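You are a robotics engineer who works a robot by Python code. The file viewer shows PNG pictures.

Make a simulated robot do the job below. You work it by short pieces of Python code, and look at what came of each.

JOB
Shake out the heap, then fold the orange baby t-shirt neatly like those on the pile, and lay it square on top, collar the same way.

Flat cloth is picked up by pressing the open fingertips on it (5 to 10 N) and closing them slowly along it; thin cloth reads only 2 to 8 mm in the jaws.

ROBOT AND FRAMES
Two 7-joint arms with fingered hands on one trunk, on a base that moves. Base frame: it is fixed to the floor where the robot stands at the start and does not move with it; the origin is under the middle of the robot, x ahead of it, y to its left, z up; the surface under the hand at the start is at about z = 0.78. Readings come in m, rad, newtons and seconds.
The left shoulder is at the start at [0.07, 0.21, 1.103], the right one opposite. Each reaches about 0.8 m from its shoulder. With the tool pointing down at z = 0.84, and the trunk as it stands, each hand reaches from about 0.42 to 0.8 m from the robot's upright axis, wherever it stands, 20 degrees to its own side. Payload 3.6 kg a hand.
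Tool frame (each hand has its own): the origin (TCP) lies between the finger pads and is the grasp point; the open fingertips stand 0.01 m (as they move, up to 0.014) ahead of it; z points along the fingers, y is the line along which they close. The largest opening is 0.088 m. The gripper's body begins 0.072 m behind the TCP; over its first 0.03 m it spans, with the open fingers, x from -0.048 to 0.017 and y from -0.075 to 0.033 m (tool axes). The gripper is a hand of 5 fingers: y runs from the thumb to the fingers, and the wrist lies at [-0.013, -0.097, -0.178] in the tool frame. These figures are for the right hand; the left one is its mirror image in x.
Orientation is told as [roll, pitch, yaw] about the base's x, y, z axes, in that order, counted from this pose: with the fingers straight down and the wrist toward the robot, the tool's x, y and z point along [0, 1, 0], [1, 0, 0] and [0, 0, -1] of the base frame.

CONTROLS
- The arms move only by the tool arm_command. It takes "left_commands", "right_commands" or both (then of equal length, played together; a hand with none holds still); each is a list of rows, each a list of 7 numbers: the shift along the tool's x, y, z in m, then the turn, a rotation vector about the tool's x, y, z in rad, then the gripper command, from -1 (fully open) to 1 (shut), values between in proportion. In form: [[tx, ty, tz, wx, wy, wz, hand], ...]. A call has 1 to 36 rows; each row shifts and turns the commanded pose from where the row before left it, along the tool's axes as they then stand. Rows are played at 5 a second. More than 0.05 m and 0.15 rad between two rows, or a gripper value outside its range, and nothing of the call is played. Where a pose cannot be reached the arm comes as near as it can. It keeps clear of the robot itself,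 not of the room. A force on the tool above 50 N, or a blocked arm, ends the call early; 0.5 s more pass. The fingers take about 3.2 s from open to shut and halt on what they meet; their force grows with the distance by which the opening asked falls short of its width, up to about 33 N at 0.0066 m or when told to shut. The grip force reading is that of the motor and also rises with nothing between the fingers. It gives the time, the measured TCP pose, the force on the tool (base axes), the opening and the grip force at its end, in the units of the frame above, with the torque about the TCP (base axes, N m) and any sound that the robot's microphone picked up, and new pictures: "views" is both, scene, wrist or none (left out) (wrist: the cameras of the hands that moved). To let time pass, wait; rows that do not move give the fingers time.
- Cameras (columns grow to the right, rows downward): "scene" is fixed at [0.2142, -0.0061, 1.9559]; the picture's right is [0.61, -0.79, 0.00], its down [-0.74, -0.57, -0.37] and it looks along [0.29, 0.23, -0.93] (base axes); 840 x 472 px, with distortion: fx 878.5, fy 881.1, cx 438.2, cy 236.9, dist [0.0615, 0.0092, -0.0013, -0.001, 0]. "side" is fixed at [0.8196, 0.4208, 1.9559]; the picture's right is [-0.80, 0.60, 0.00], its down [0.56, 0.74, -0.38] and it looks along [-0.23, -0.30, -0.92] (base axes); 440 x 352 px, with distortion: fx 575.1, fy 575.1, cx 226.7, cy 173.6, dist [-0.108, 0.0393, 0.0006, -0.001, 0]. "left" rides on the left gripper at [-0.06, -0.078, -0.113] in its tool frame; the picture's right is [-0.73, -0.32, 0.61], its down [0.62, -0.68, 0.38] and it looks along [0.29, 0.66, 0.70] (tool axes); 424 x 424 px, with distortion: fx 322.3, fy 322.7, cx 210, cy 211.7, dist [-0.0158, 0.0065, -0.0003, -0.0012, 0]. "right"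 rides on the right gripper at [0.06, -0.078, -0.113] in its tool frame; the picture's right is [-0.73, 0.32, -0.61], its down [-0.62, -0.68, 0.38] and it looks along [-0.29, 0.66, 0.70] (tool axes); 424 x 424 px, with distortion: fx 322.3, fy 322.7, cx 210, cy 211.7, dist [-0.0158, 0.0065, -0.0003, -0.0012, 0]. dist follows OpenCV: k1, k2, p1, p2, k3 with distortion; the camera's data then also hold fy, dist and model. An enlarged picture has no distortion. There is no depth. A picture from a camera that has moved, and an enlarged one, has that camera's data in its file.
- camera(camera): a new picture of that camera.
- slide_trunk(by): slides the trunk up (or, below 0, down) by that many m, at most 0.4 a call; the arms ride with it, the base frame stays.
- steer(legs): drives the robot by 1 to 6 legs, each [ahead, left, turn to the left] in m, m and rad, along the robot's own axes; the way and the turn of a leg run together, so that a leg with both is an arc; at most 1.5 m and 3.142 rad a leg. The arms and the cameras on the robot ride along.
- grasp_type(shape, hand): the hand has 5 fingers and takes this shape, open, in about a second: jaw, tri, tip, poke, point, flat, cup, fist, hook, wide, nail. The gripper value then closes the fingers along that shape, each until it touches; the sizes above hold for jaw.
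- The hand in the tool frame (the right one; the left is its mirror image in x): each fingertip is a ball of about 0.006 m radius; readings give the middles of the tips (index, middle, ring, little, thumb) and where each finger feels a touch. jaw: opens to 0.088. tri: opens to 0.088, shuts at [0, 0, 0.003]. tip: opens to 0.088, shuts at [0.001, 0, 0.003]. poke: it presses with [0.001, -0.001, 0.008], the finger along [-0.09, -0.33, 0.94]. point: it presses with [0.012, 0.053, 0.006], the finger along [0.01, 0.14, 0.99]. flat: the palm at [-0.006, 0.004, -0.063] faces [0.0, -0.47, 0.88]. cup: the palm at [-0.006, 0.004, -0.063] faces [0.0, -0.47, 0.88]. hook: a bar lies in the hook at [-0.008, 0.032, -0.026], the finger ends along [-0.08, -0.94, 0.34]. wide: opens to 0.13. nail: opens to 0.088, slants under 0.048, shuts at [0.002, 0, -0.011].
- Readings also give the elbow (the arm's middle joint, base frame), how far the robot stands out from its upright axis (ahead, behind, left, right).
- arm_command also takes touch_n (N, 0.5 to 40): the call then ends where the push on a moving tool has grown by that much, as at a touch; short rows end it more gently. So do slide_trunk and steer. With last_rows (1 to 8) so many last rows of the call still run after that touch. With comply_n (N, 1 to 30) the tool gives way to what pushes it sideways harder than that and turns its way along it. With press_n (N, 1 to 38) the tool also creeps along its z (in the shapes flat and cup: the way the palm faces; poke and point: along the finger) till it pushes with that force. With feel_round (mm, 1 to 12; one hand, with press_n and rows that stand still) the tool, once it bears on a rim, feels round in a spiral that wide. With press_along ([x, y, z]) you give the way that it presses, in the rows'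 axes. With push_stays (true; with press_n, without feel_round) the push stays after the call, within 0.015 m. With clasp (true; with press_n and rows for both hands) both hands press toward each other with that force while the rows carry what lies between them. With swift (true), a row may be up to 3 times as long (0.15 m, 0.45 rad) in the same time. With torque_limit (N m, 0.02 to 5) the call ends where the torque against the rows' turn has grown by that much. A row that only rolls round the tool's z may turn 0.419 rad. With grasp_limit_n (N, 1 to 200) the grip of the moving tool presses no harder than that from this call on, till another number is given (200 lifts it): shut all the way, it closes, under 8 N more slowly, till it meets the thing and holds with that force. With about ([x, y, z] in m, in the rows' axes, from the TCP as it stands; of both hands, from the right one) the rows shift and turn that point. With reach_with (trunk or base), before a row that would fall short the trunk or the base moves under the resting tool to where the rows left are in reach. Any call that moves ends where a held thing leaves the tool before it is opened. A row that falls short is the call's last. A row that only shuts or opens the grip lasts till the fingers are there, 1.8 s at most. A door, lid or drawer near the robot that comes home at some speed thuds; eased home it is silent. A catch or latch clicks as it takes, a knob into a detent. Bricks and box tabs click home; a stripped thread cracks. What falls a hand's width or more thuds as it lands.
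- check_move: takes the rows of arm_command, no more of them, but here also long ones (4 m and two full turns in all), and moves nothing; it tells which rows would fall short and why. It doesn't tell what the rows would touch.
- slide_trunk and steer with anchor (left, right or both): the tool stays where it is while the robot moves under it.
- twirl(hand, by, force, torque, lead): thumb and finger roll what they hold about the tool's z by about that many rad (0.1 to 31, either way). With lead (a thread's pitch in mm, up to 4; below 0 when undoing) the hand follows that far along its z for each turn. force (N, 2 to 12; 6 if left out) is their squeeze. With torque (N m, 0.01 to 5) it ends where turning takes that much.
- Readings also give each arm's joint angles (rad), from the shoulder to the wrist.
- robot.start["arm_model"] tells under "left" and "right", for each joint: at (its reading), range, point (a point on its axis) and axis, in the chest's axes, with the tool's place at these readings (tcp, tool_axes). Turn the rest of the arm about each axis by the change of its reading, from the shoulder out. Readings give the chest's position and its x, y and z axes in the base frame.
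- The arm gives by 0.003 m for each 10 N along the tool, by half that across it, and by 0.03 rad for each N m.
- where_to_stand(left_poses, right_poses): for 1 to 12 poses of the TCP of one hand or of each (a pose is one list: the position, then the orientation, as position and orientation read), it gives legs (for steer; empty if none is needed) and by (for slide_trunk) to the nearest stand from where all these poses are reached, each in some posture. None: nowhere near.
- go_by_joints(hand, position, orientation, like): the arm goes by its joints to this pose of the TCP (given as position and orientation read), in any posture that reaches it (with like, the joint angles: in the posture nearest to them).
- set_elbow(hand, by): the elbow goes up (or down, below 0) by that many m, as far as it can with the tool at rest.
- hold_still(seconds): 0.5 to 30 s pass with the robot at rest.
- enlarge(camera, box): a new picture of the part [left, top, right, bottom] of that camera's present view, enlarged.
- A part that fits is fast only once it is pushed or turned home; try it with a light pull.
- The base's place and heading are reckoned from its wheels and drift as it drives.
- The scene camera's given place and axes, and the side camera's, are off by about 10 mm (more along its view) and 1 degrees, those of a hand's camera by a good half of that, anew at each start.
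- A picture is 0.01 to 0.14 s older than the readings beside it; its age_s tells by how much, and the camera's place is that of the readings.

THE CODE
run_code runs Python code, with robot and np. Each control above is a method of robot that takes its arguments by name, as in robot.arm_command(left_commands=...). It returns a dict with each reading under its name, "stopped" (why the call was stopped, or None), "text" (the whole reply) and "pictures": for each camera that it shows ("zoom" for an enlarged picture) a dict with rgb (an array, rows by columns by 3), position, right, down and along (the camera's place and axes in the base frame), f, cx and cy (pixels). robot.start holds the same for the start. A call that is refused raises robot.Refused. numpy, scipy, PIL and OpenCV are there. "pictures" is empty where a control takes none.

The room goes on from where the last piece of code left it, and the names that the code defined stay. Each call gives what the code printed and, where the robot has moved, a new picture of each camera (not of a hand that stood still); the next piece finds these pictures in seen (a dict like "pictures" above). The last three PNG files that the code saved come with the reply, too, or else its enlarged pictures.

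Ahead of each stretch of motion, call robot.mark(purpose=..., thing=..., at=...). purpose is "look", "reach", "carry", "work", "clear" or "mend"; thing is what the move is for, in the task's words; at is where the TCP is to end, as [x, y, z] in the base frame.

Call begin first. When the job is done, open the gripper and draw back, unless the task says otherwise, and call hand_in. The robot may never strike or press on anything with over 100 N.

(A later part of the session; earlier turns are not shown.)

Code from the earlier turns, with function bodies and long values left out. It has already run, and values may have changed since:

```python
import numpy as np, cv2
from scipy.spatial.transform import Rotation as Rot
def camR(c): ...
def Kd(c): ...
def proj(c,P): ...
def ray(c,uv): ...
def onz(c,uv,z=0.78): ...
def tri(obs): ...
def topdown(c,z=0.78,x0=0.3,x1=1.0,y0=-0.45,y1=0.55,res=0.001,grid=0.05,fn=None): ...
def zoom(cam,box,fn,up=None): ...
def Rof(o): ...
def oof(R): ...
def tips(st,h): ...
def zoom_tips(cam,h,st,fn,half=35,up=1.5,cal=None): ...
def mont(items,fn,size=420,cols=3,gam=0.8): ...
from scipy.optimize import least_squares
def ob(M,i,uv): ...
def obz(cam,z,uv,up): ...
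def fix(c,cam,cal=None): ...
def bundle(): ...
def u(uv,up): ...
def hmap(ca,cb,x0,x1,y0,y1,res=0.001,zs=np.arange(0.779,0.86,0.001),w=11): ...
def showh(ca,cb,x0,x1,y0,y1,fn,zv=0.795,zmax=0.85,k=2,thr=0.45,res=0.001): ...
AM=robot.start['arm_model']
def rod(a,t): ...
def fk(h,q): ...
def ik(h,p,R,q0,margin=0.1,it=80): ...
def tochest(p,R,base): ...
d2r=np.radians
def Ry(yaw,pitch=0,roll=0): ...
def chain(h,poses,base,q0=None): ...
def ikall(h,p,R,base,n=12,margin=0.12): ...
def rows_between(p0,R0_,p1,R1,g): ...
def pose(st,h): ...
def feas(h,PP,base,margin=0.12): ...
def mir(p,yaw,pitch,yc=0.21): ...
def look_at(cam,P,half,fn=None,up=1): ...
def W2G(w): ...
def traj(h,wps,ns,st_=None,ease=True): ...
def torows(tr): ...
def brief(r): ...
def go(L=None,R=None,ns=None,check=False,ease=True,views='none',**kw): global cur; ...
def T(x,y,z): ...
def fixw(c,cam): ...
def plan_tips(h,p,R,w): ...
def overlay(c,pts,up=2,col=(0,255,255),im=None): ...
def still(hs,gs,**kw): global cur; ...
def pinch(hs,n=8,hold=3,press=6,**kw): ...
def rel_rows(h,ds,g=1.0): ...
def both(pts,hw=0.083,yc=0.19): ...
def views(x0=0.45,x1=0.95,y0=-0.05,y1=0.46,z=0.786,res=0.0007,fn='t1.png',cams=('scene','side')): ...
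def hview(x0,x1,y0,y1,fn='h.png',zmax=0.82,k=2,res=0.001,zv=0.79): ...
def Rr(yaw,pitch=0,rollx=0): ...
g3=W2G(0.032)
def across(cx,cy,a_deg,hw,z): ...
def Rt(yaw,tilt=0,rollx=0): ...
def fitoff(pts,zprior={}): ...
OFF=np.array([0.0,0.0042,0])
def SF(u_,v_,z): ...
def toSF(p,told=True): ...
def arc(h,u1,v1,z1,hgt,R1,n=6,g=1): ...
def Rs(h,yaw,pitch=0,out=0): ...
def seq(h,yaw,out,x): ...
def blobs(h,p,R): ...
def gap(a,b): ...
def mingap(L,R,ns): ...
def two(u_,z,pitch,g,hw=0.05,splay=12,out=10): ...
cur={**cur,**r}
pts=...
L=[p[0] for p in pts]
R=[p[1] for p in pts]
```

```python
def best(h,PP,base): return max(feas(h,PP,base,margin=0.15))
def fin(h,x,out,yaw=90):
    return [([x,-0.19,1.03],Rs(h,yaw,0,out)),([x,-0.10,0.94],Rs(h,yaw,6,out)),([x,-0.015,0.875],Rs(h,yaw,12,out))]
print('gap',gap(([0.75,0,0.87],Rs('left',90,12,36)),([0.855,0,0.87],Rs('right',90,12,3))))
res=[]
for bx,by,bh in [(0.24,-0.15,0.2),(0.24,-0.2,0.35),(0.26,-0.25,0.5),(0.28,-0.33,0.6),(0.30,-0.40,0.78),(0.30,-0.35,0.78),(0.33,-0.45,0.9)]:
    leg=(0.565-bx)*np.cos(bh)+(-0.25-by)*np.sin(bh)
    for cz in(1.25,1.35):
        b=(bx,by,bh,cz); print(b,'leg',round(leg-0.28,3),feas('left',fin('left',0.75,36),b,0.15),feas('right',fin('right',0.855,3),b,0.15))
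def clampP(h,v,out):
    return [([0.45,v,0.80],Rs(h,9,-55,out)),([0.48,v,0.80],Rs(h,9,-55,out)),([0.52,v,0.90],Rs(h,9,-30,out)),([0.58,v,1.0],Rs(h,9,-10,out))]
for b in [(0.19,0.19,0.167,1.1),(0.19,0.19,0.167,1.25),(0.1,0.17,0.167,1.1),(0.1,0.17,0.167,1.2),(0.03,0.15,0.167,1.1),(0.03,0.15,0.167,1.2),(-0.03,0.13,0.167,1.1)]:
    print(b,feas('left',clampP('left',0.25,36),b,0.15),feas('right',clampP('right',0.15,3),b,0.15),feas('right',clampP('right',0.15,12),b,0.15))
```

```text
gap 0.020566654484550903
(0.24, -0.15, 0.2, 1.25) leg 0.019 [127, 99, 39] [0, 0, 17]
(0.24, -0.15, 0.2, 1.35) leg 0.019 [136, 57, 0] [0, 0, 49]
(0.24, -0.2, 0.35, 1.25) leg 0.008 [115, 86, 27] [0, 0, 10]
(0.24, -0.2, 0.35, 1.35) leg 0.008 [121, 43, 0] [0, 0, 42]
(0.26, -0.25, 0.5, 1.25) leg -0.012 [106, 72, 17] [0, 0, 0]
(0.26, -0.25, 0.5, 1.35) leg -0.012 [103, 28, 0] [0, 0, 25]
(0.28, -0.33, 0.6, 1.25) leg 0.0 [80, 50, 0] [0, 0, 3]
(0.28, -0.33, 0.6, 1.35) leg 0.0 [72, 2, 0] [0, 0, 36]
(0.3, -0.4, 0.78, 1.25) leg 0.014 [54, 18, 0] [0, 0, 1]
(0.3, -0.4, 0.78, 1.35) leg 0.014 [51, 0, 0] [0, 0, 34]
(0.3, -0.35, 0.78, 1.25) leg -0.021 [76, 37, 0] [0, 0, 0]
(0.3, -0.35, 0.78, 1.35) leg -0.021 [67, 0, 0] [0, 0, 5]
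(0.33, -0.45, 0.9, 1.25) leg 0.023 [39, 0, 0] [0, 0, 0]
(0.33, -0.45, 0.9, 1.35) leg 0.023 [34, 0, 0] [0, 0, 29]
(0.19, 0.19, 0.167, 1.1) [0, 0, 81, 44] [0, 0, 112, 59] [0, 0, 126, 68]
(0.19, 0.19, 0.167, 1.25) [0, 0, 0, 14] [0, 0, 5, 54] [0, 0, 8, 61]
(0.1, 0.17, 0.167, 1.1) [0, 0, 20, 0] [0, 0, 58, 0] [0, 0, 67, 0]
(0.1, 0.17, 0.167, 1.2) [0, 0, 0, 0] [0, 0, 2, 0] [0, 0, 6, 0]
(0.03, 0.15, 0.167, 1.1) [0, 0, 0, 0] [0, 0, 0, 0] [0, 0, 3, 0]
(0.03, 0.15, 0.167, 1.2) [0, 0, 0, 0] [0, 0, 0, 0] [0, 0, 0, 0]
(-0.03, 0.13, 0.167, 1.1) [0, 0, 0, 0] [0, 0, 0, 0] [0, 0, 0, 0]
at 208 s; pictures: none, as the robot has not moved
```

```python
from scipy.spatial.transform import Slerp
def follow(h,poses,base,q0,nsub=5,margin=0.1):
    q=np.array(q0,float); out=[]; rg=AM[h]['rg']; mid=rg.mean(1); span=rg[:,1]-rg[:,0]
    for (pa,Ra),(pb,Rb) in zip(poses[:-1],poses[1:]):
        worst=0
        for s in np.linspace(0,1,nsub+1)[1:]:
            p=np.array(pa)*(1-s)+np.array(pb)*s; R=Rot.from_rotvec(s*Rot.from_matrix(Rb@Ra.T).as_rotvec()).as_matrix()@Ra
            pc,Rc=tochest(p,R,base)
            for k in range(3):
                z=(q-mid)/span*2; q,e=ik(h,pc,Rc,q-0.08*np.sign(z)*z**6,margin,30)
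            worst=max(worst,e)
        out.append((int(worst*1000),np.round(q,1).tolist()))
    return out,q
def hold(cx,cy,z,head,pitch,hl=0.043,hr=0.043):
    a=d2r(head); e=np.array([-np.sin(a),np.cos(a)])
    return ([cx+hl*e[0],cy+hl*e[1],z],Ry(head-180,pitch)),([cx-hr*e[0],cy-hr*e[1],z],Ry(head,-pitch))
HP=[hold(0.42,0.195,0.79,6,68),hold(0.472,0.2,0.79,6,68),hold(0.53,0.2,0.88,8,38),hold(0.59,0.19,0.97,25,10),hold(0.62,0.16,1.03,60,0),hold(0.64,0.12,1.04,90,0)]
print([round(gap(*p),3) for p in HP])
for b in [(0.09,0.176,0.167,1.1),(0.07,0.172,0.167,1.2),(0.03,0.165,0.167,1.2),(0.07,0.10,0.167,1.25)]:
    PLs=[([0.5,0.34,0.9],Ry(-28)),([0.60,0.22,0.8],Ry(-82)),([0.54,0.21,0.8],Ry(-85)),([0.50,0.25,0.87],Ry(-125,25))]+[p[0] for p in HP]
    PRs=[([0.5,0.08,0.9],Ry(44)),([0.43,0.11,0.85],Ry(15,-40))]+[p[1] for p in HP]
    print(b); print(' L',follow('left',PLs,b,cur['left_joint angles'])[0]); print(' R',follow('right',PRs,b,cur['right_joint angles'])[0])
```

```text
[np.float64(0.025), np.float64(0.025), np.float64(0.025), np.float64(0.025), np.float64(0.025), np.float64(0.025)]
(0.09, 0.176, 0.167, 1.1)
 L [(0, [1.4, 0.3, -1.8, 1.4, 2.0, -0.8, -0.8]), (0, [1.4, 0.4, -1.8, 1.7, 1.8, -0.7, -0.6]), (0, [1.7, 0.3, -1.8, 1.8, 1.8, -1.2, -1.0]), (0, [1.8, -0.2, -2.3, 2.3, 0.8, -1.3, -0.5]), (0, [1.8, -0.1, -2.3, 2.2, 0.8, -1.2, -0.7]), (0, [1.9, 0.2, -2.0, 1.8, 1.8, -1.1, -1.7]), (29, [2.1, 0.0, -2.3, 1.3, 2.8, -1.3, -2.1]), (29, [2.0, 0.1, -2.0, 1.1, 2.8, -1.3, -1.5]), (0, [2.0, 0.0, -1.8, 1.2, 2.5, -1.1, -0.8])]
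 R [(97, [0.0, 0.8, -1.3, 2.4, -1.2, -1.3, 1.5]), (33, [-0.2, 0.5, -1.1, 2.0, -1.9, -1.3, 1.8]), (0, [-0.2, 0.5, -1.0, 2.0, -1.8, -1.1, 1.8]), (11, [-0.0, 0.2, -0.7, 2.4, -0.7, -1.2, 0.7]), (118, [0.2, -0.3, -0.1, 2.2, -0.1, -1.3, -0.3]), (137, [1.5, 0.8, -1.2, 1.7, 1.6, -1.3, 0.0]), (0, [1.8, 0.7, -1.6, 1.2, 2.2, -1.3, -0.8])]
(0.07, 0.172, 0.167, 1.2)
 L [(0, [1.2, 0.2, -1.8, 1.0, 2.0, -0.7, -1.1]), (0, [1.2, 0.3, -1.8, 1.4, 1.8, -0.7, -0.9]), (0, [1.5, 0.3, -1.9, 1.6, 1.7, -1.1, -1.1]), (0, [1.4, -0.1, -2.5, 2.0, 0.6, -1.3, -0.6]), (0, [1.4, 0.1, -2.3, 1.9, 0.6, -1.2, -0.8]), (0, [1.6, 0.2, -2.0, 1.7, 1.6, -1.1, -1.7]), (10, [1.9, -0.1, -2.4, 1.1, 2.8, -1.3, -2.2]), (11, [1.8, 0.0, -2.0, 1.0, 2.7, -1.3, -1.6]), (0, [1.8, 0.0, -1.8, 1.1, 2.4, -1.0, -0.9])]
 R [(11, [0.2, 0.9, -1.4, 2.3, -1.1, -1.3, 1.6]), (0, [-0.2, 0.4, -1.0, 1.6, -2.0, -1.3, 2.1]), (0, [-0.1, 0.3, -0.9, 1.5, -2.0, -1.2, 2.1]), (0, [-0.1, 0.3, -0.6, 2.2, -0.8, -0.9, 1.0]), (0, [0.9, 0.7, -1.0, 2.1, 0.5, -1.3, 0.8]), (0, [1.2, 0.7, -1.1, 1.6, 1.4, -1.2, -0.1]), (0, [1.5, 0.6, -1.3, 1.2, 1.9, -1.3, -0.9])]
(0.03, 0.165, 0.167, 1.2)
 L [(0, [1.2, 0.1, -1.7, 0.7, 2.1, -0.9, -1.3]), (0, [1.2, 0.3, -1.7, 1.1, 1.9, -0.8, -1.0]), (0, [1.5, 0.2, -1.8, 1.4, 1.7, -1.2, -1.2]), (0, [1.4, 0.1, -2.3, 2.0, 0.5, -1.3, -0.8]), (0, [1.4, 0.1, -2.2, 1.8, 0.6, -1.2, -1.0]), (0, [1.6, 0.2, -1.9, 1.5, 1.6, -1.2, -1.8]), (32, [1.9, -0.1, -2.4, 1.0, 2.8, -1.3, -2.3]), (33, [1.8, -0.0, -2.1, 0.8, 2.8, -1.3, -1.7]), (10, [1.7, -0.1, -1.9, 0.8, 2.5, -1.1, -1.1])]
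 R [(0, [0.4, 0.9, -1.5, 2.2, -0.9, -1.3, 1.7]), (0, [-0.1, 0.4, -1.1, 1.5, -1.9, -1.3, 2.1]), (0, [-0.0, 0.3, -1.0, 1.5, -1.9, -1.2, 2.1]), (0, [0.0, 0.3, -0.7, 2.1, -0.7, -1.0, 1.0]), (0, [0.8, 0.6, -0.8, 1.9, 0.5, -1.3, 0.7]), (0, [1.2, 0.6, -1.0, 1.4, 1.3, -1.3, -0.2]), (0, [1.6, 0.5, -1.5, 0.9, 2.1, -1.3, -1.1])]
(0.07, 0.1, 0.167, 1.25)
 L [(0, [1.1, 0.3, -1.7, 0.9, 2.1, -0.8, -1.4]), (0, [1.1, 0.4, -1.7, 1.2, 1.9, -0.7, -1.1]), (0, [1.4, 0.5, -1.9, 1.6, 1.6, -1.1, -1.2]), (0, [1.2, 0.3, -2.3, 2.0, 0.2, -1.3, -0.9]), (0, [1.1, 0.4, -2.2, 1.9, 0.3, -1.2, -1.1]), (0, [1.4, 0.4, -1.9, 1.7, 1.3, -1.2, -1.8]), (0, [1.8, 0.0, -2.4, 1.1, 2.7, -1.3, -2.3]), (0, [1.7, 0.2, -2.1, 1.1, 2.6, -1.3, -1.7]), (0, [1.7, 0.2, -1.9, 1.3, 2.3, -0.9, -1.0])]
 R [(0, [0.2, 0.6, -1.4, 2.0, -1.1, -1.3, 1.6]), (0, [-0.2, 0.1, -1.0, 1.2, -2.2, -1.3, 2.3]), (0, [-0.0, 0.0, -0.9, 1.1, -2.1, -1.3, 2.3]), (0, [-0.2, -0.0, -0.6, 1.9, -1.1, -0.7, 1.0]), (0, [0.8, 0.5, -1.0, 1.9, 0.3, -1.3, 0.8]), (0, [1.2, 0.5, -1.1, 1.5, 1.2, -1.2, -0.0]), (0, [1.3, 0.4, -1.1, 1.1, 1.7, -1.3, -0.8])]
at 208 s; pictures: none, as the robot has not moved
```

```python
robot.mark(purpose='reach',thing='folded orange baby t-shirt',at=[0.456,0.26,0.905])
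r=robot.steer(legs=[[-0.135,-0.07,0.0]]); cur={**cur,**r}; print(r['robot x, y, heading'])
r=robot.slide_trunk(by=0.14); cur={**cur,**r}; brief(r); print(r['chest position'])
```

```text
[0.0645, 0.099, 0.166]
t 212.2 stopped None
left [0.4527, 0.262, 1.044] [-3.9, 4.2, -27.7] F [-0.1, -0.5, 0.4] w 0.03 gf 0.1 q [1.95, 0.91, -2.04, 2.34, 1.19, -0.86, 0.96] el [0.259, 0.574, 1.306]
right [0.4915, 0.0055, 1.0443] [3.9, 4.0, 44.3] F [0.3, 0.1, -0.1] w 0.0318 gf 0.0 q [2.04, 1.15, -2.14, 2.38, 1.26, -0.84, 0.75] el [0.352, -0.341, 1.294]
[0.0694, 0.0988, 1.2415]
at 212 s; pictures: scene, right, left, side
```

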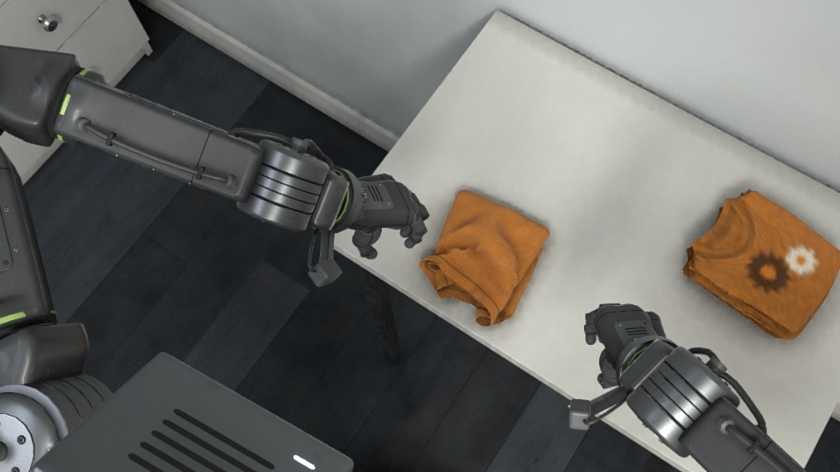

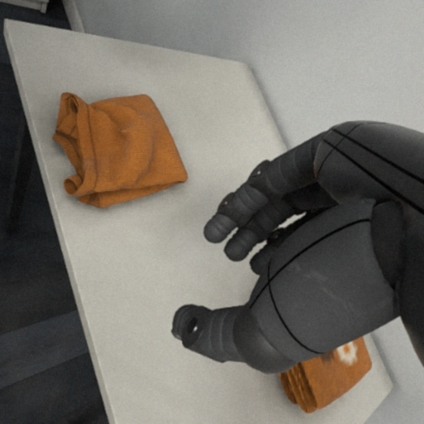

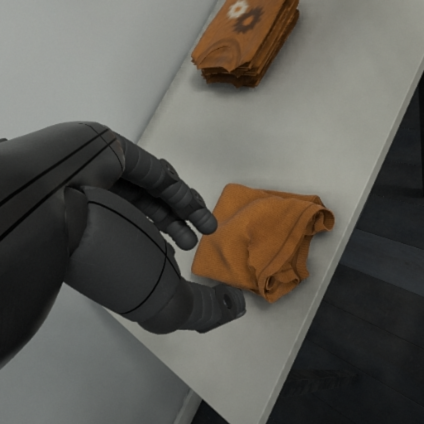

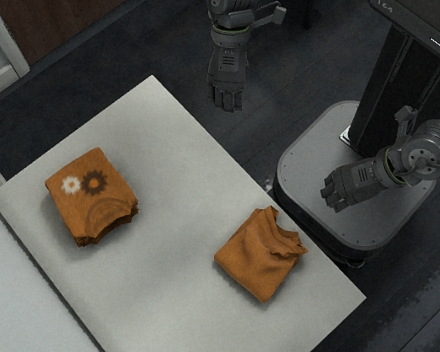

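```python
M=mont([('right',(22,24),22),('right',(246,64),20),('right',(347,353),20),('left',(244,16),16),('left',(306,276),20),('right',(56,135),20),('scene',(441,297),14),('side',(300,232),12),('left',(264,404),20)],'m1.png',size=380)
```

```text
at 212 s; pictures: m1.png
```

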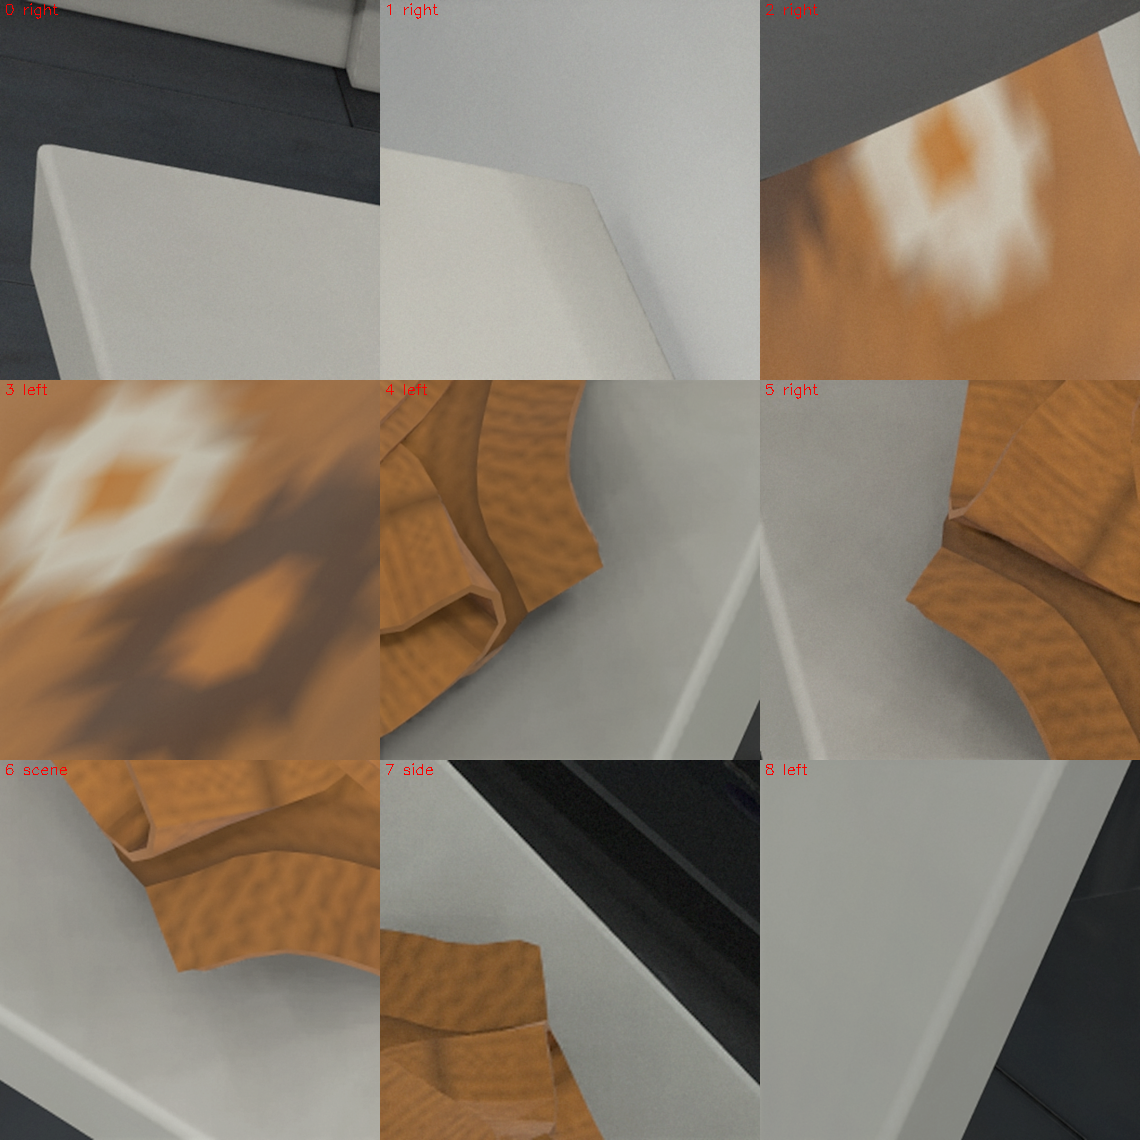

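```python
KP={'cNL':[0.4711,0.4211,0.7811],'cFL':[0.9377,0.4572,0.7808],'wf':[0.8256,-0.1291,0.8404],'bf':[0.7859,-0.1041,0.838]}
def fitoff2(known,pts,ref):
    ref=np.r_[ref,0]; names=list(pts)
    def cam(o,x):
        d=fix(o[1],o[0])
        if o[0] in('left','right'):
            Rz=Rot.from_euler('z',-x[2]).as_matrix(); d['position']=Rz@(d['position']-np.r_[x[:2],0]-ref)+ref
            for k in('right','down','along'): d[k]=Rz@d[k]
        return d
    x0=np.r_[OFF[:2],0]; x0=np.r_[x0,np.concatenate([tri([(cam(o,x0),o[2]) for o in pts[n]])[0] for n in names])] if names else x0
    def e(o,x,P):
        c=cam(o,x); return list((proj(c,P)[0]-o[2])/c['f']*(camR(c)@(P-c['position']))[2]/0.001)
    def res(x):
        out=[]
        for o,n in known: out+=e(o,x,np.array(KP[n]))
        for j,n in enumerate(names):
            for o in pts[n]: out+=e(o,x,x[3+3*j:6+3*j])
        return np.array(out+[x[2]/0.01])
    s=least_squares(res,x0); print('off',np.round(s.x[:3],4),'res',np.round(s.fun,1),np.round(s.x[3:],4)); return s.x[:3]
x=fitoff2([(ob(M,0,(41,145)),'cNL'),(ob(M,1,(588,186)),'cFL'),(ob(M,2,(944,153)),'wf'),(ob(M,3,(118,490)),'wf'),(ob(M,3,(238,625)),'bf')],
 {'tip':[ob(M,4,(603,566)),ob(M,5,(907,600)),ob(M,6,(178,971)),ob(M,7,(540,945))]},[0.5,0.2])
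```

```text
off [ 0.0012  0.0047 -0.0036] res [ 1.4  2.  -2.7  0.2  0.  -4.4  1.6 -2.4  1.6 -1.6 -1.   1.   0.3  0.
  0.5  0.9  0.1 -0.5 -0.4] [0.4972 0.2287 0.7943]
at 212 s; pictures: none, as the robot has not moved
```

```python
OFF=np.array([0.001,0.0047,0])
g75=W2G(0.075)
W=dict(L=[(T(0.55,0.24,0.93),Ry(-65),W2G(0.06)),(T(0.598,0.222,0.86),Ry(-79),g75),(T(0.598,0.222,0.812),Ry(-79),g75)],
       R=[(T(0.43,0.075,0.91),Ry(25,-25),W2G(0.06)),(T(0.39,0.13,0.82),Ry(10,-52),-1),(T(0.385,0.15,0.79),Ry(6,-62),-1)])
print(mingap(W['L'],W['R'],[8,6,5])); go(**W,ns=[8,6,5],check=True)
```

```text
0.148
left max step [0.022 0.1  ]
right max step [0.024 0.103]
right hand would fall short: row 4, 5, 6, 7, 8, 9, 10, 11, 12, 13, 14, 15, 16, 17, 18 (row 4: joint 4 at its end (1 is at the shoulder); short by 0.019 m and 0.07 rad; another posture of the arm reaches the last pose; with reach_with the robot looks for a place from which the rows are in reach)
left fingertips at the last pose, as now bent (base frame): [[0.599, 0.205, 0.81], [0.614, 0.207, 0.81], [0.626, 0.209, 0.813], [0.64, 0.21, 0.823], [0.596, 0.248, 0.81]]
right fingertips at the last pose, as now bent (base frame): [[0.399, 0.161, 0.808], [0.401, 0.147, 0.808], [0.4, 0.133, 0.811], [0.393, 0.119, 0.816], [0.378, 0.153, 0.77]]
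at 212 s; pictures: scene, side
```

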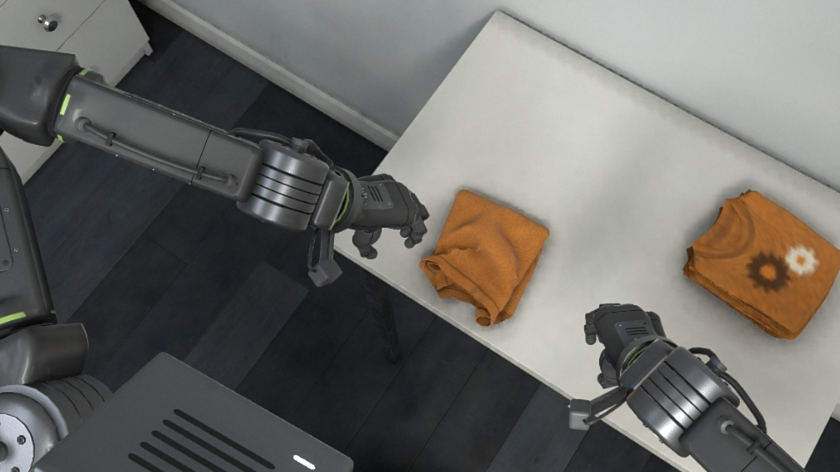

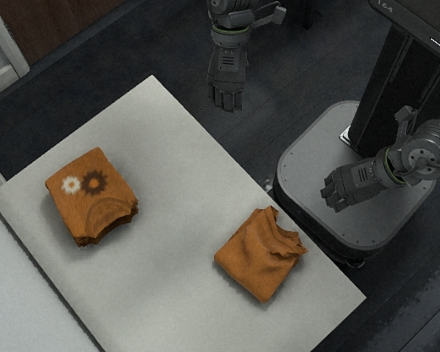

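```python
for name,Rw,ns in [('a',[(T(0.49,0.04,0.88),Ry(35,-8),W2G(0.06)),(T(0.42,0.10,0.825),Ry(20,-35),-1),(T(0.395,0.15,0.79),Ry(8,-60),-1)],[8,8,8]),
                   ('b',[(T(0.49,0.06,0.88),Ry(35,-10),W2G(0.06)),(T(0.42,0.11,0.825),Ry(30,-35),-1),(T(0.40,0.15,0.79),Ry(22,-58),-1)],[8,8,8]),
                   ('c',[(T(0.49,0.06,0.88),Ry(35,-10),W2G(0.06)),(T(0.43,0.12,0.83),Ry(25,-30),-1),(T(0.40,0.15,0.79),Ry(12,-50),-1)],[8,8,8])]:
    print(name); go(R=Rw+[(T(0.474,0.16,0.79),Rw[-1][1],-1)],ns=ns+[5],check=True)
```

```text
a
right max step [0.026 0.08 ]
every row is in reach
right fingertips at the last pose, as now bent (base frame): [[0.488, 0.172, 0.808], [0.49, 0.158, 0.808], [0.49, 0.144, 0.81], [0.484, 0.13, 0.816], [0.466, 0.163, 0.77]]
b
right max step [0.027 0.071]
every row is in reach
right fingertips at the last pose, as now bent (base frame): [[0.487, 0.175, 0.808], [0.493, 0.162, 0.808], [0.496, 0.148, 0.81], [0.494, 0.133, 0.816], [0.467, 0.161, 0.771]]
c
right max step [0.027 0.069]
every row is in reach
right fingertips at the last pose, as now bent (base frame): [[0.491, 0.173, 0.806], [0.494, 0.159, 0.806], [0.495, 0.145, 0.808], [0.491, 0.131, 0.815], [0.463, 0.162, 0.772]]
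at 212 s; pictures: scene, side
```

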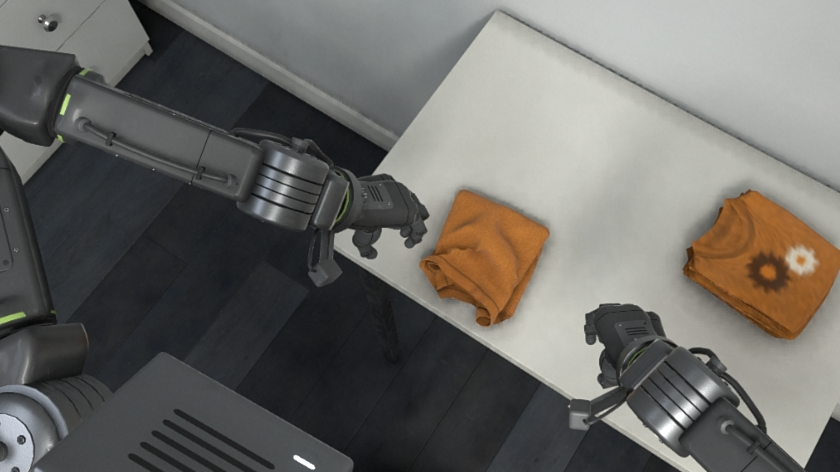

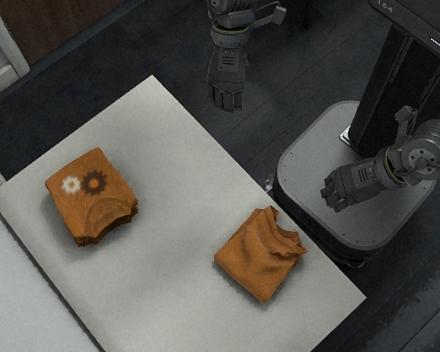

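```python
W['R']=[(T(0.49,0.04,0.88),Ry(35,-8),W2G(0.06)),(T(0.42,0.10,0.825),Ry(20,-35),-1),(T(0.392,0.15,0.79),Ry(8,-60),-1)]
print(mingap(W['L'],W['R'],[8,8,7]))
robot.mark(purpose='reach',thing='folded orange baby t-shirt',at=list(W['L'][-1][0]))
r=go(**W,ns=[8,8,7])
r=still(['left'],{'left':[g75]*8},press_n=4)
```

```text
0.142
t 217.3 stopped None
left [0.5995, 0.2266, 0.8126] [0.1, 0.0, -79.2] F [0.1, -0.3, 0.7] w 0.0759 gf 0.1 q [1.18, 0.35, -1.75, 1.01, 2.09, -0.76, -1.23] el [0.357, 0.44, 1.124]
right [0.393, 0.155, 0.7901] [-0.2, -60.0, 8.2] F [-1.9, -0.7, 2.9] w 0.0807 gf 0.0 q [-0.05, 0.23, -1.31, 1.4, -1.77, -1.41, 2.0] el [0.17, -0.141, 0.937]
  | left joints allow a turn about the tool's z of: [0.524, -0.349]
  | right joints allow a turn about the tool's z of: [0.698, -3.84]
t 219.5 stopped None
left [0.5995, 0.2268, 0.8063] [0.1, 0.0, -79.2] F [0.1, -0.4, 0.9] w 0.0759 gf 0.0 q [1.17, 0.34, -1.74, 0.99, 2.09, -0.76, -1.25] el [0.357, 0.436, 1.119]
right [0.393, 0.1549, 0.79] [-0.2, -59.9, 8.2] F [-2.1, -1.0, 2.5] w 0.0807 gf 0.1 q [-0.05, 0.23, -1.31, 1.41, -1.77, -1.41, 2.0] el [0.17, -0.142, 0.937]
  | left joints allow a turn about the tool's z of: [0.524, -0.349]
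at 220 s; pictures: scene, right, left, side
```

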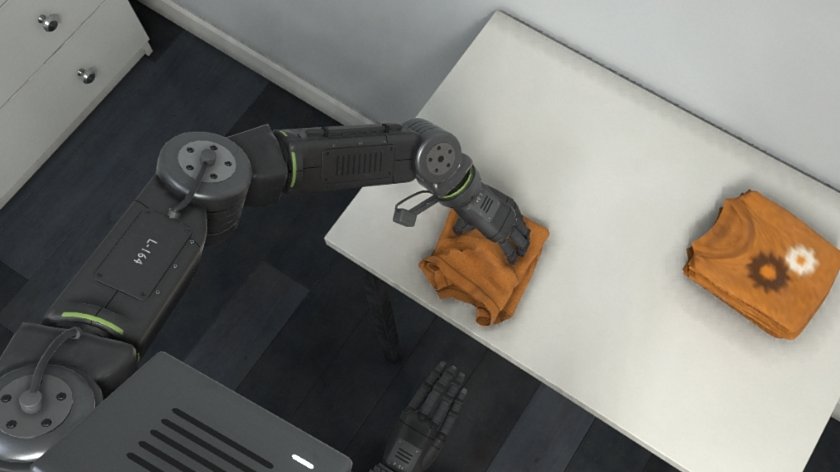

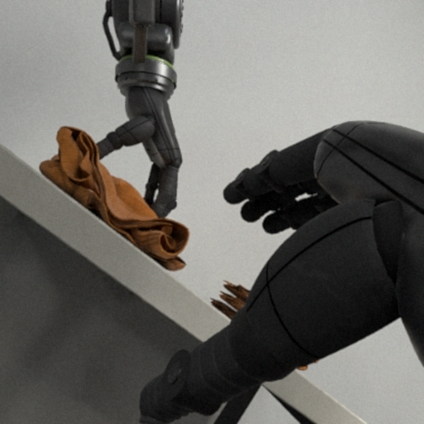

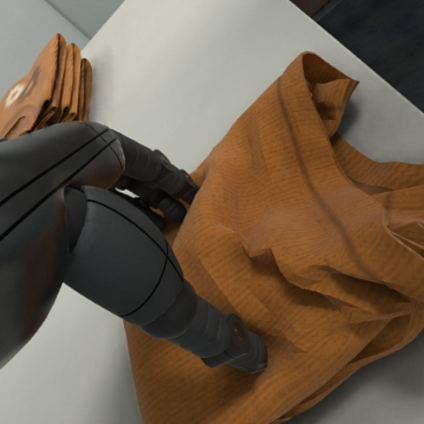

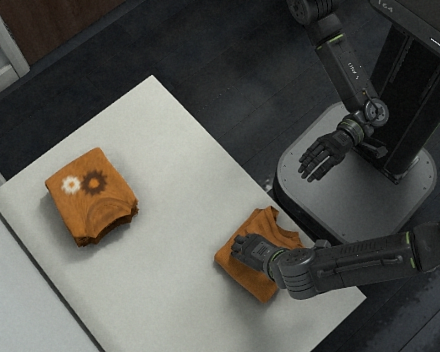

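```python
z=zoom('right',[25,110,205,290],'z1.png',2)
p0=np.array(cur['left_position'])
robot.mark(purpose='work',thing='folded orange baby t-shirt, slide its open end over the edge',at=list(p0+[-0.056,-0.006,-0.005]))
r=go(L=[(p0+[0,0,-0.005],Ry(-79),g75),(p0+[-0.056,-0.006,-0.005],Ry(-84),g75)],ns=[2,9])
z=zoom('right',[0,110,230,340],'z2.png',2)
cs=views(x0=0.40,x1=0.68,y0=0.08,y1=0.36,res=0.0004,z=0.79)
```

```text
t 224.5 stopped None
left [0.5436, 0.2209, 0.8014] [0.0, -0.1, -83.8] F [0.9, -0.4, 1.2] w 0.0726 gf 0.0 q [1.18, 0.46, -1.83, 1.28, 2.01, -0.66, -1.17] el [0.341, 0.471, 1.126]
right [0.3931, 0.1549, 0.79] [-0.2, -59.9, 8.2] F [-1.7, -0.6, 2.6] w 0.0807 gf 0.1 q [-0.05, 0.23, -1.31, 1.4, -1.77, -1.41, 2.0] el [0.17, -0.141, 0.937]
  | left joints allow a turn about the tool's z of: [1.047, -0.349]
at 228 s; pictures: scene, left, side, z1.png, z2.png, t1.png
```

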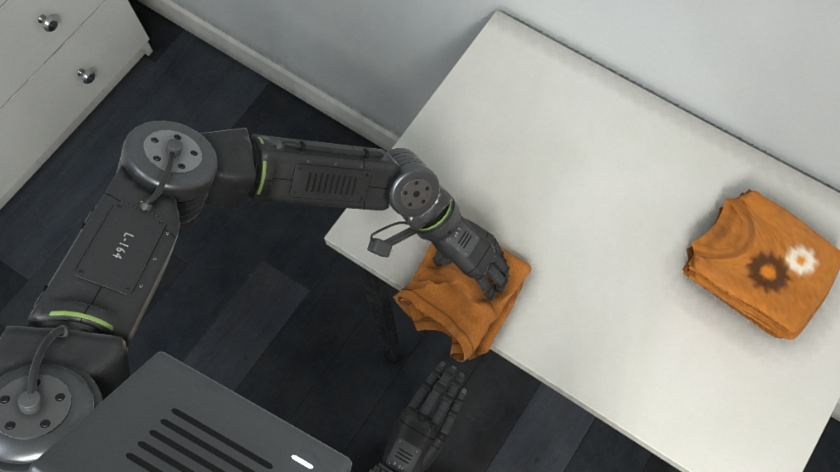

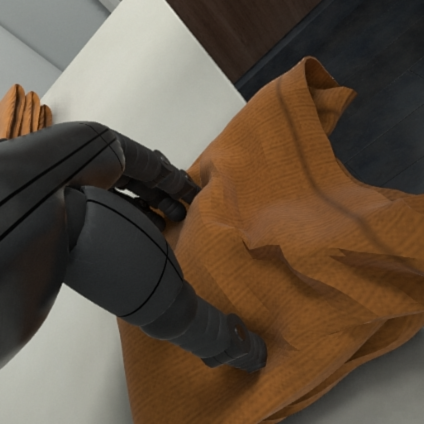

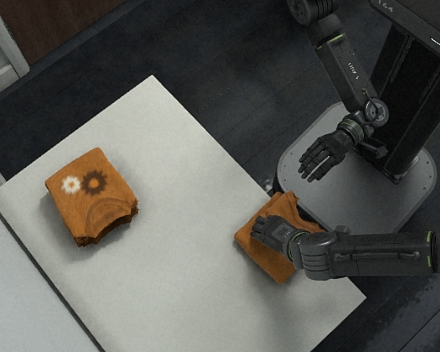

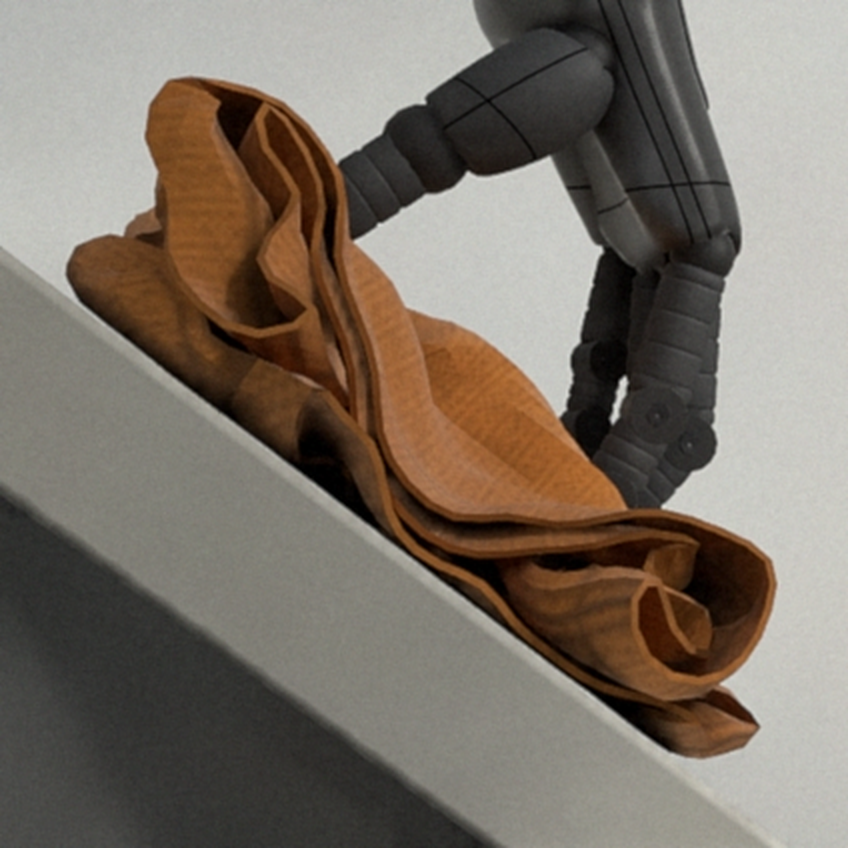

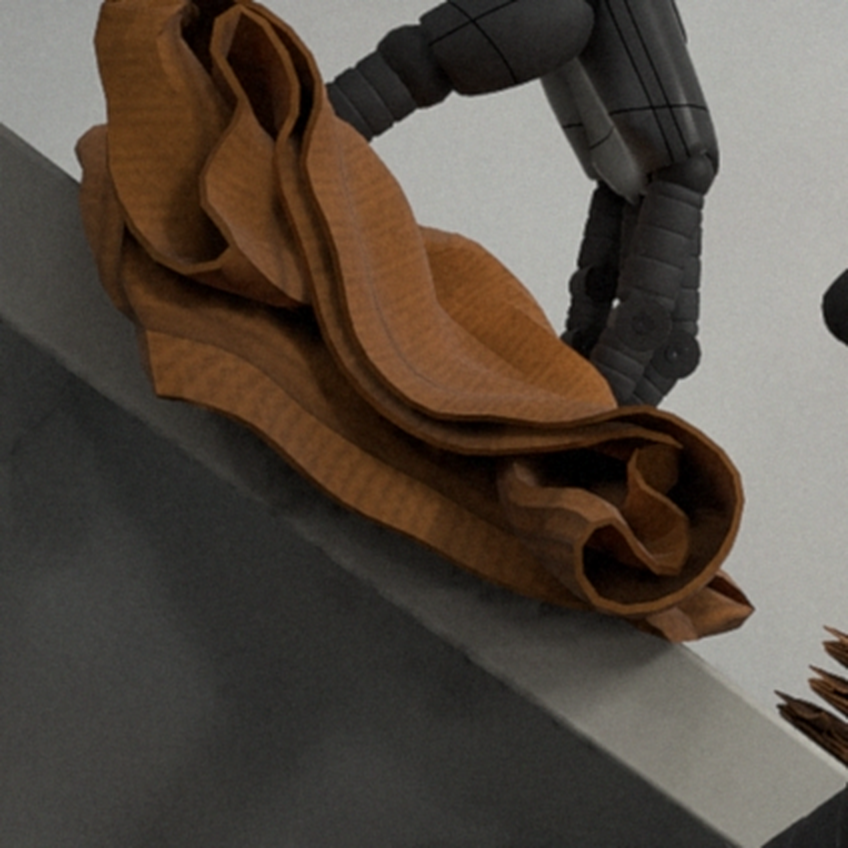

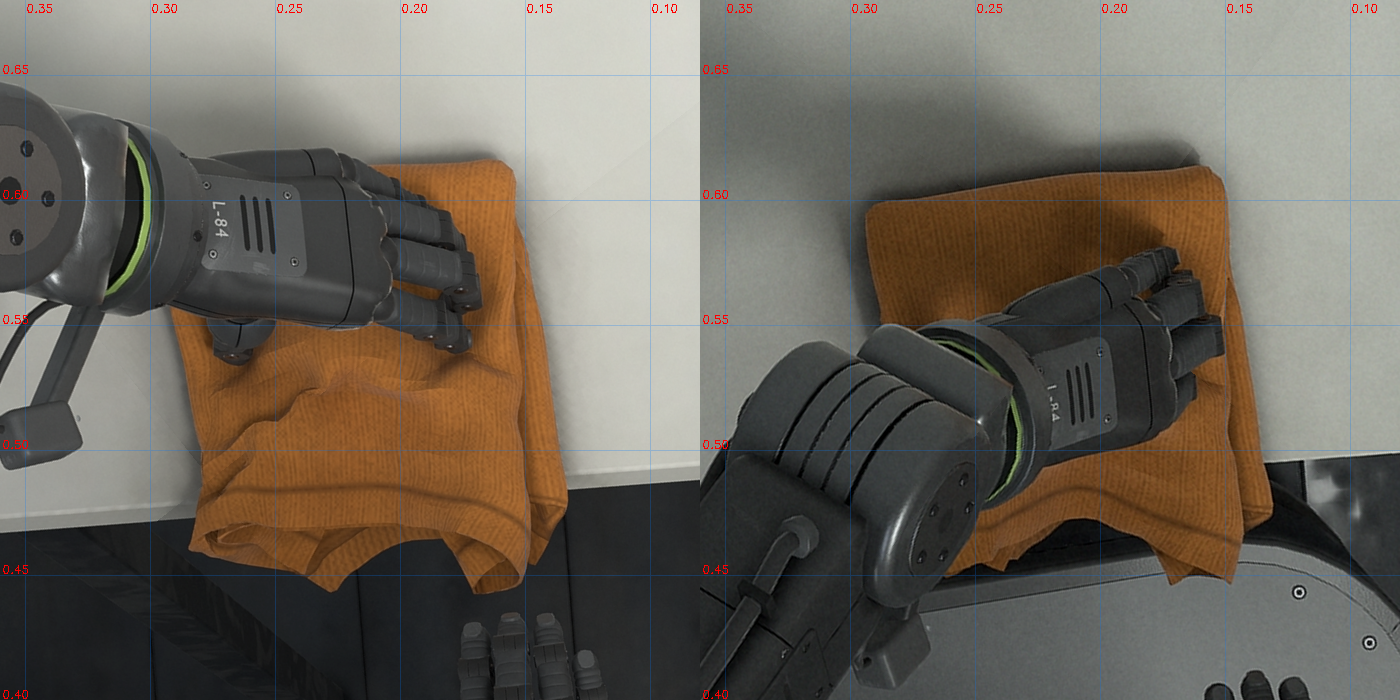

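```python
zr=fixw(z,'right')
zs3=fix(zoom('scene',[385,280,485,370],'z1.png',1.6),'scene')
for n,a,b in [('left tip',(157,397),None),('right tip',(682,641),None),('mid edge',(330,492),None),('R shoulder',(754,612),None)]:
    v=ray(zr,[u(a,2)])[0]; print(n,[np.round(zr['position']+v*(x-zr['position'][0])/v[0],4).tolist() for x in(0.45,0.46,0.47)])
```

```text
left tip [[0.45, 0.2321, 0.7614], [0.46, 0.2343, 0.7605], [0.47, 0.2364, 0.7596]]
right tip [[0.45, 0.1445, 0.7788], [0.46, 0.1421, 0.7788], [0.47, 0.1398, 0.7788]]
mid edge [[0.45, 0.2036, 0.765], [0.46, 0.2043, 0.7643], [0.47, 0.205, 0.7636]]
R shoulder [[0.45, 0.1373, 0.7897], [0.46, 0.1347, 0.7902], [0.47, 0.132, 0.7908]]
at 232 s; pictures: z1.png
```

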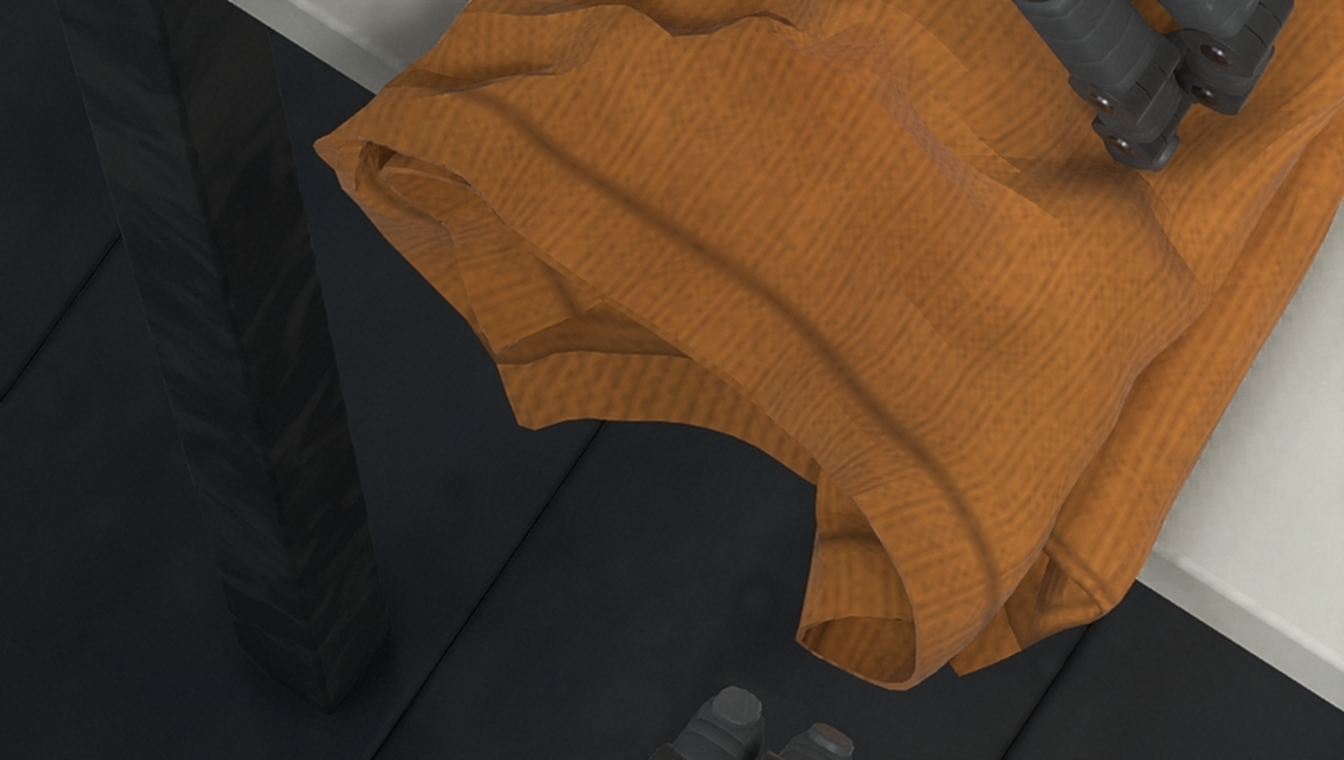

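```python
RRc=Ry(8,-60)
def by_thumb(x,y,z,w,R): return (T(x,y,z)+(w/2+0.006)*R[:,1]-0.002*R[:,2],R,W2G(w))
p0=np.array(cur['left_position']); RLc=pose(cur,'left')[1]
A=by_thumb(0.462,0.152,0.747,0.078,RRc); print(A[0])
W=dict(L=[(p0+[-0.011,-0.001,0],RLc,g75),(p0+[-0.011,-0.001,0],RLc,g75)],R=[(A[0]+[-0.04,-0.003,0.003],RRc,-1),A])
print(mingap(W['L'],W['R'],[4,5])); go(**W,ns=[4,5],check=True)
robot.mark(purpose='reach',thing='folded orange baby t-shirt, right corner of the open end',at=list(A[0]))
r=go(**W,ns=[4,5])
```

```text
[0.48356584 0.15959034 0.78697114]
0.037
left max step [0.004 0.   ]
right max step [0.015 0.001]
every row is in reach
left fingertips at the last pose, as now bent (base frame): [[0.532, 0.184, 0.797], [0.546, 0.183, 0.798], [0.559, 0.19, 0.801], [0.571, 0.191, 0.811], [0.529, 0.254, 0.798]]
right fingertips at the last pose, as now bent (base frame): [[0.509, 0.168, 0.829], [0.513, 0.153, 0.828], [0.512, 0.14, 0.831], [0.499, 0.125, 0.838], [0.46, 0.156, 0.744]]
t 237.1 stopped None
left [0.5328, 0.2203, 0.8013] [0.1, -0.2, -83.8] F [0.5, -0.8, 0.8] w 0.0594 gf 0.0 q [1.19, 0.48, -1.85, 1.34, 1.99, -0.63, -1.13] el [0.338, 0.478, 1.129]
right [0.4836, 0.1598, 0.7876] [-0.2, -59.9, 8.2] F [-2.2, -0.5, 2.7] w 0.0777 gf 0.0 q [-0.0, 0.16, -1.06, 1.31, -1.83, -1.16, 2.08] el [0.188, -0.119, 0.935]
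  | left joints allow a turn about the tool's z of: [1.047, -0.175]
  | right joints allow a turn about the tool's z of: [0.873, -1.222]
at 237 s; pictures: scene, right, left, side
```

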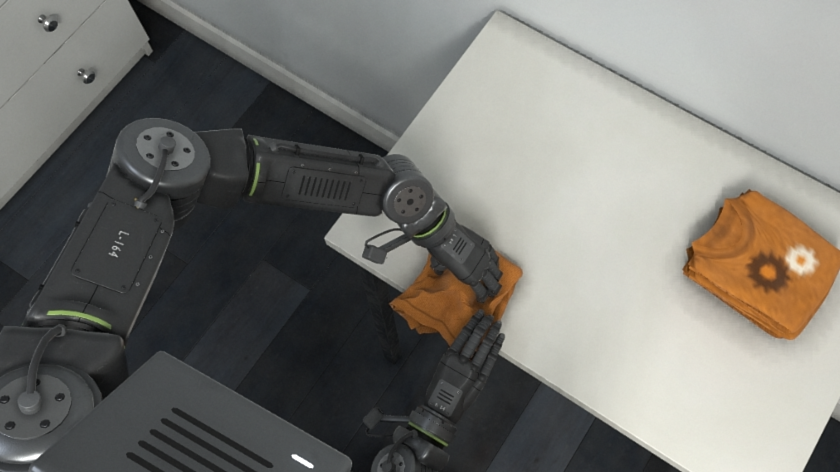

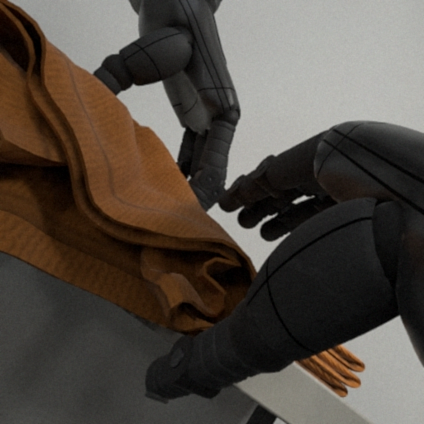

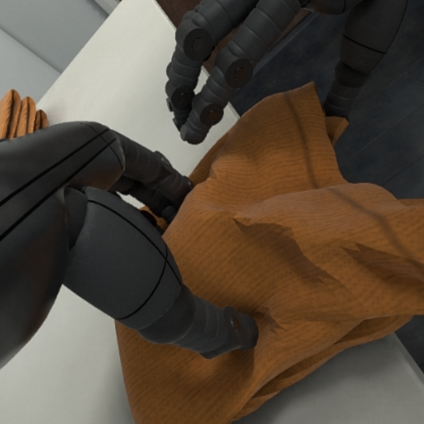

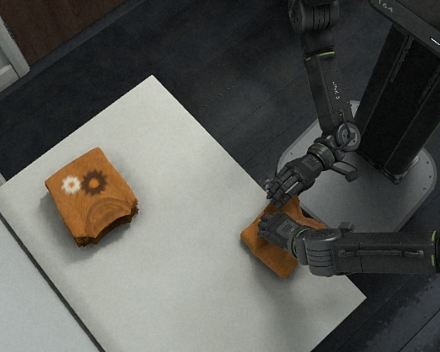

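```python
Wr=[by_thumb(0.473,0.153,0.758,0.056,RRc),by_thumb(0.475,0.154,0.773,0.022,RRc),(T(0.477,0.155,0.784),RRc,1),(T(0.477,0.155,0.784),RRc,1)]
print([w[0].round(3) for w in Wr])
robot.mark(purpose='work',thing='folded orange baby t-shirt, clamp the right corner',at=list(Wr[-1][0]))
r=go(R=Wr,ns=[4,6,4,3],ease=False); print(r['right_fingertips'])
```

```text
[array([0.489, 0.16 , 0.788]), array([0.483, 0.16 , 0.789]), array([0.478, 0.16 , 0.784]), array([0.478, 0.16 , 0.784])]
t 240.9 stopped None
left [0.5324, 0.2201, 0.8014] [0.1, -0.1, -83.8] F [0.0, -0.9, 1.1] w 0.0594 gf 0.5 q [1.19, 0.48, -1.85, 1.33, 1.99, -0.64, -1.13] el [0.338, 0.477, 1.128]
right [0.4788, 0.1598, 0.7867] [0.5, -60.7, 7.6] F [-0.6, -0.9, 8.9] w 0.0 gf 33.1 q [-0.01, 0.16, -1.06, 1.29, -1.85, -1.18, 2.1] el [0.187, -0.118, 0.935]
  | right joints allow a turn about the tool's z of: [0.698, -1.222]
[[0.0059, 0.0086, 0.0051], [-0.0078, 0.0069, 0.005], [-0.0226, -0.001, -0.0001], [-0.0355, -0.0003, -0.0101], [0.0003, -0.007, 0.0029]]
at 241 s; pictures: scene, right, side
```

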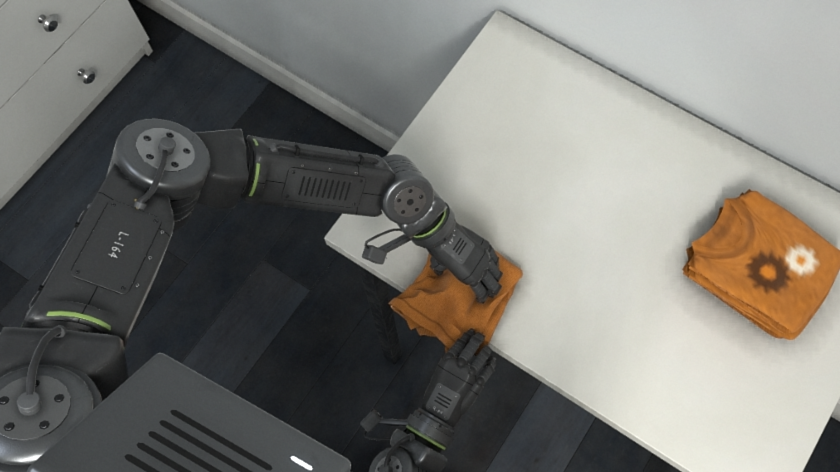

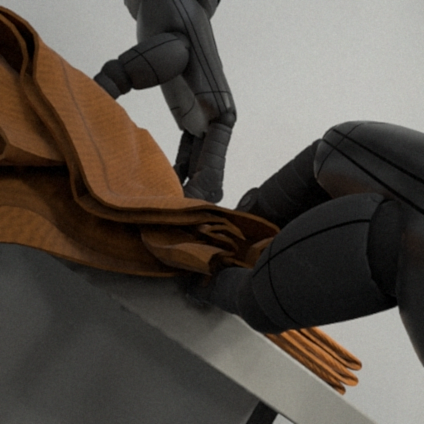

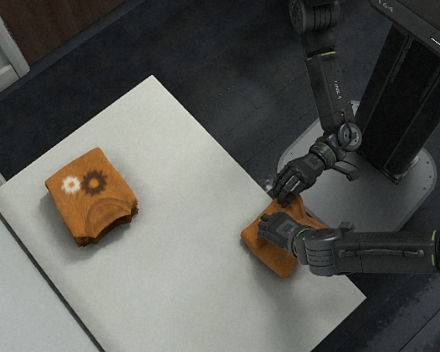

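```python
def RLh(head,pitch,phi): return Ry(head-180,pitch)@Rot.from_euler('y',d2r(phi)).as_matrix()
for phi in(-30,30): print(phi,np.round(RLh(6,65,phi),2).T.tolist())
Rp=(np.array(cur['right_position'])+[-0.002,0,0.004],pose(cur,'right')[1],1)
for phi in(-30,30):
    RLk=RLh(6,65,phi); d=RLk[:,2].copy(); d[2]=0; d/=np.linalg.norm(d); pc=T(0.478,0.248,0.785)
    print(phi,[round(gap((pc-d*s,RLk),Rp),3) for s in(0,0.03,0.06,0.08)])
```

```text
-30 [[0.54, -0.81, -0.21], [-0.42, -0.04, -0.91], [0.73, 0.58, -0.37]]
30 [[-0.36, -0.91, 0.21], [-0.42, -0.04, -0.91], [0.83, -0.42, -0.37]]
-30 [np.float64(-0.02), np.float64(-0.02), np.float64(-0.037), np.float64(-0.036)]
30 [np.float64(0.057), np.float64(0.05), np.float64(0.047), np.float64(0.05)]
at 241 s; pictures: none, as the robot has not moved
```

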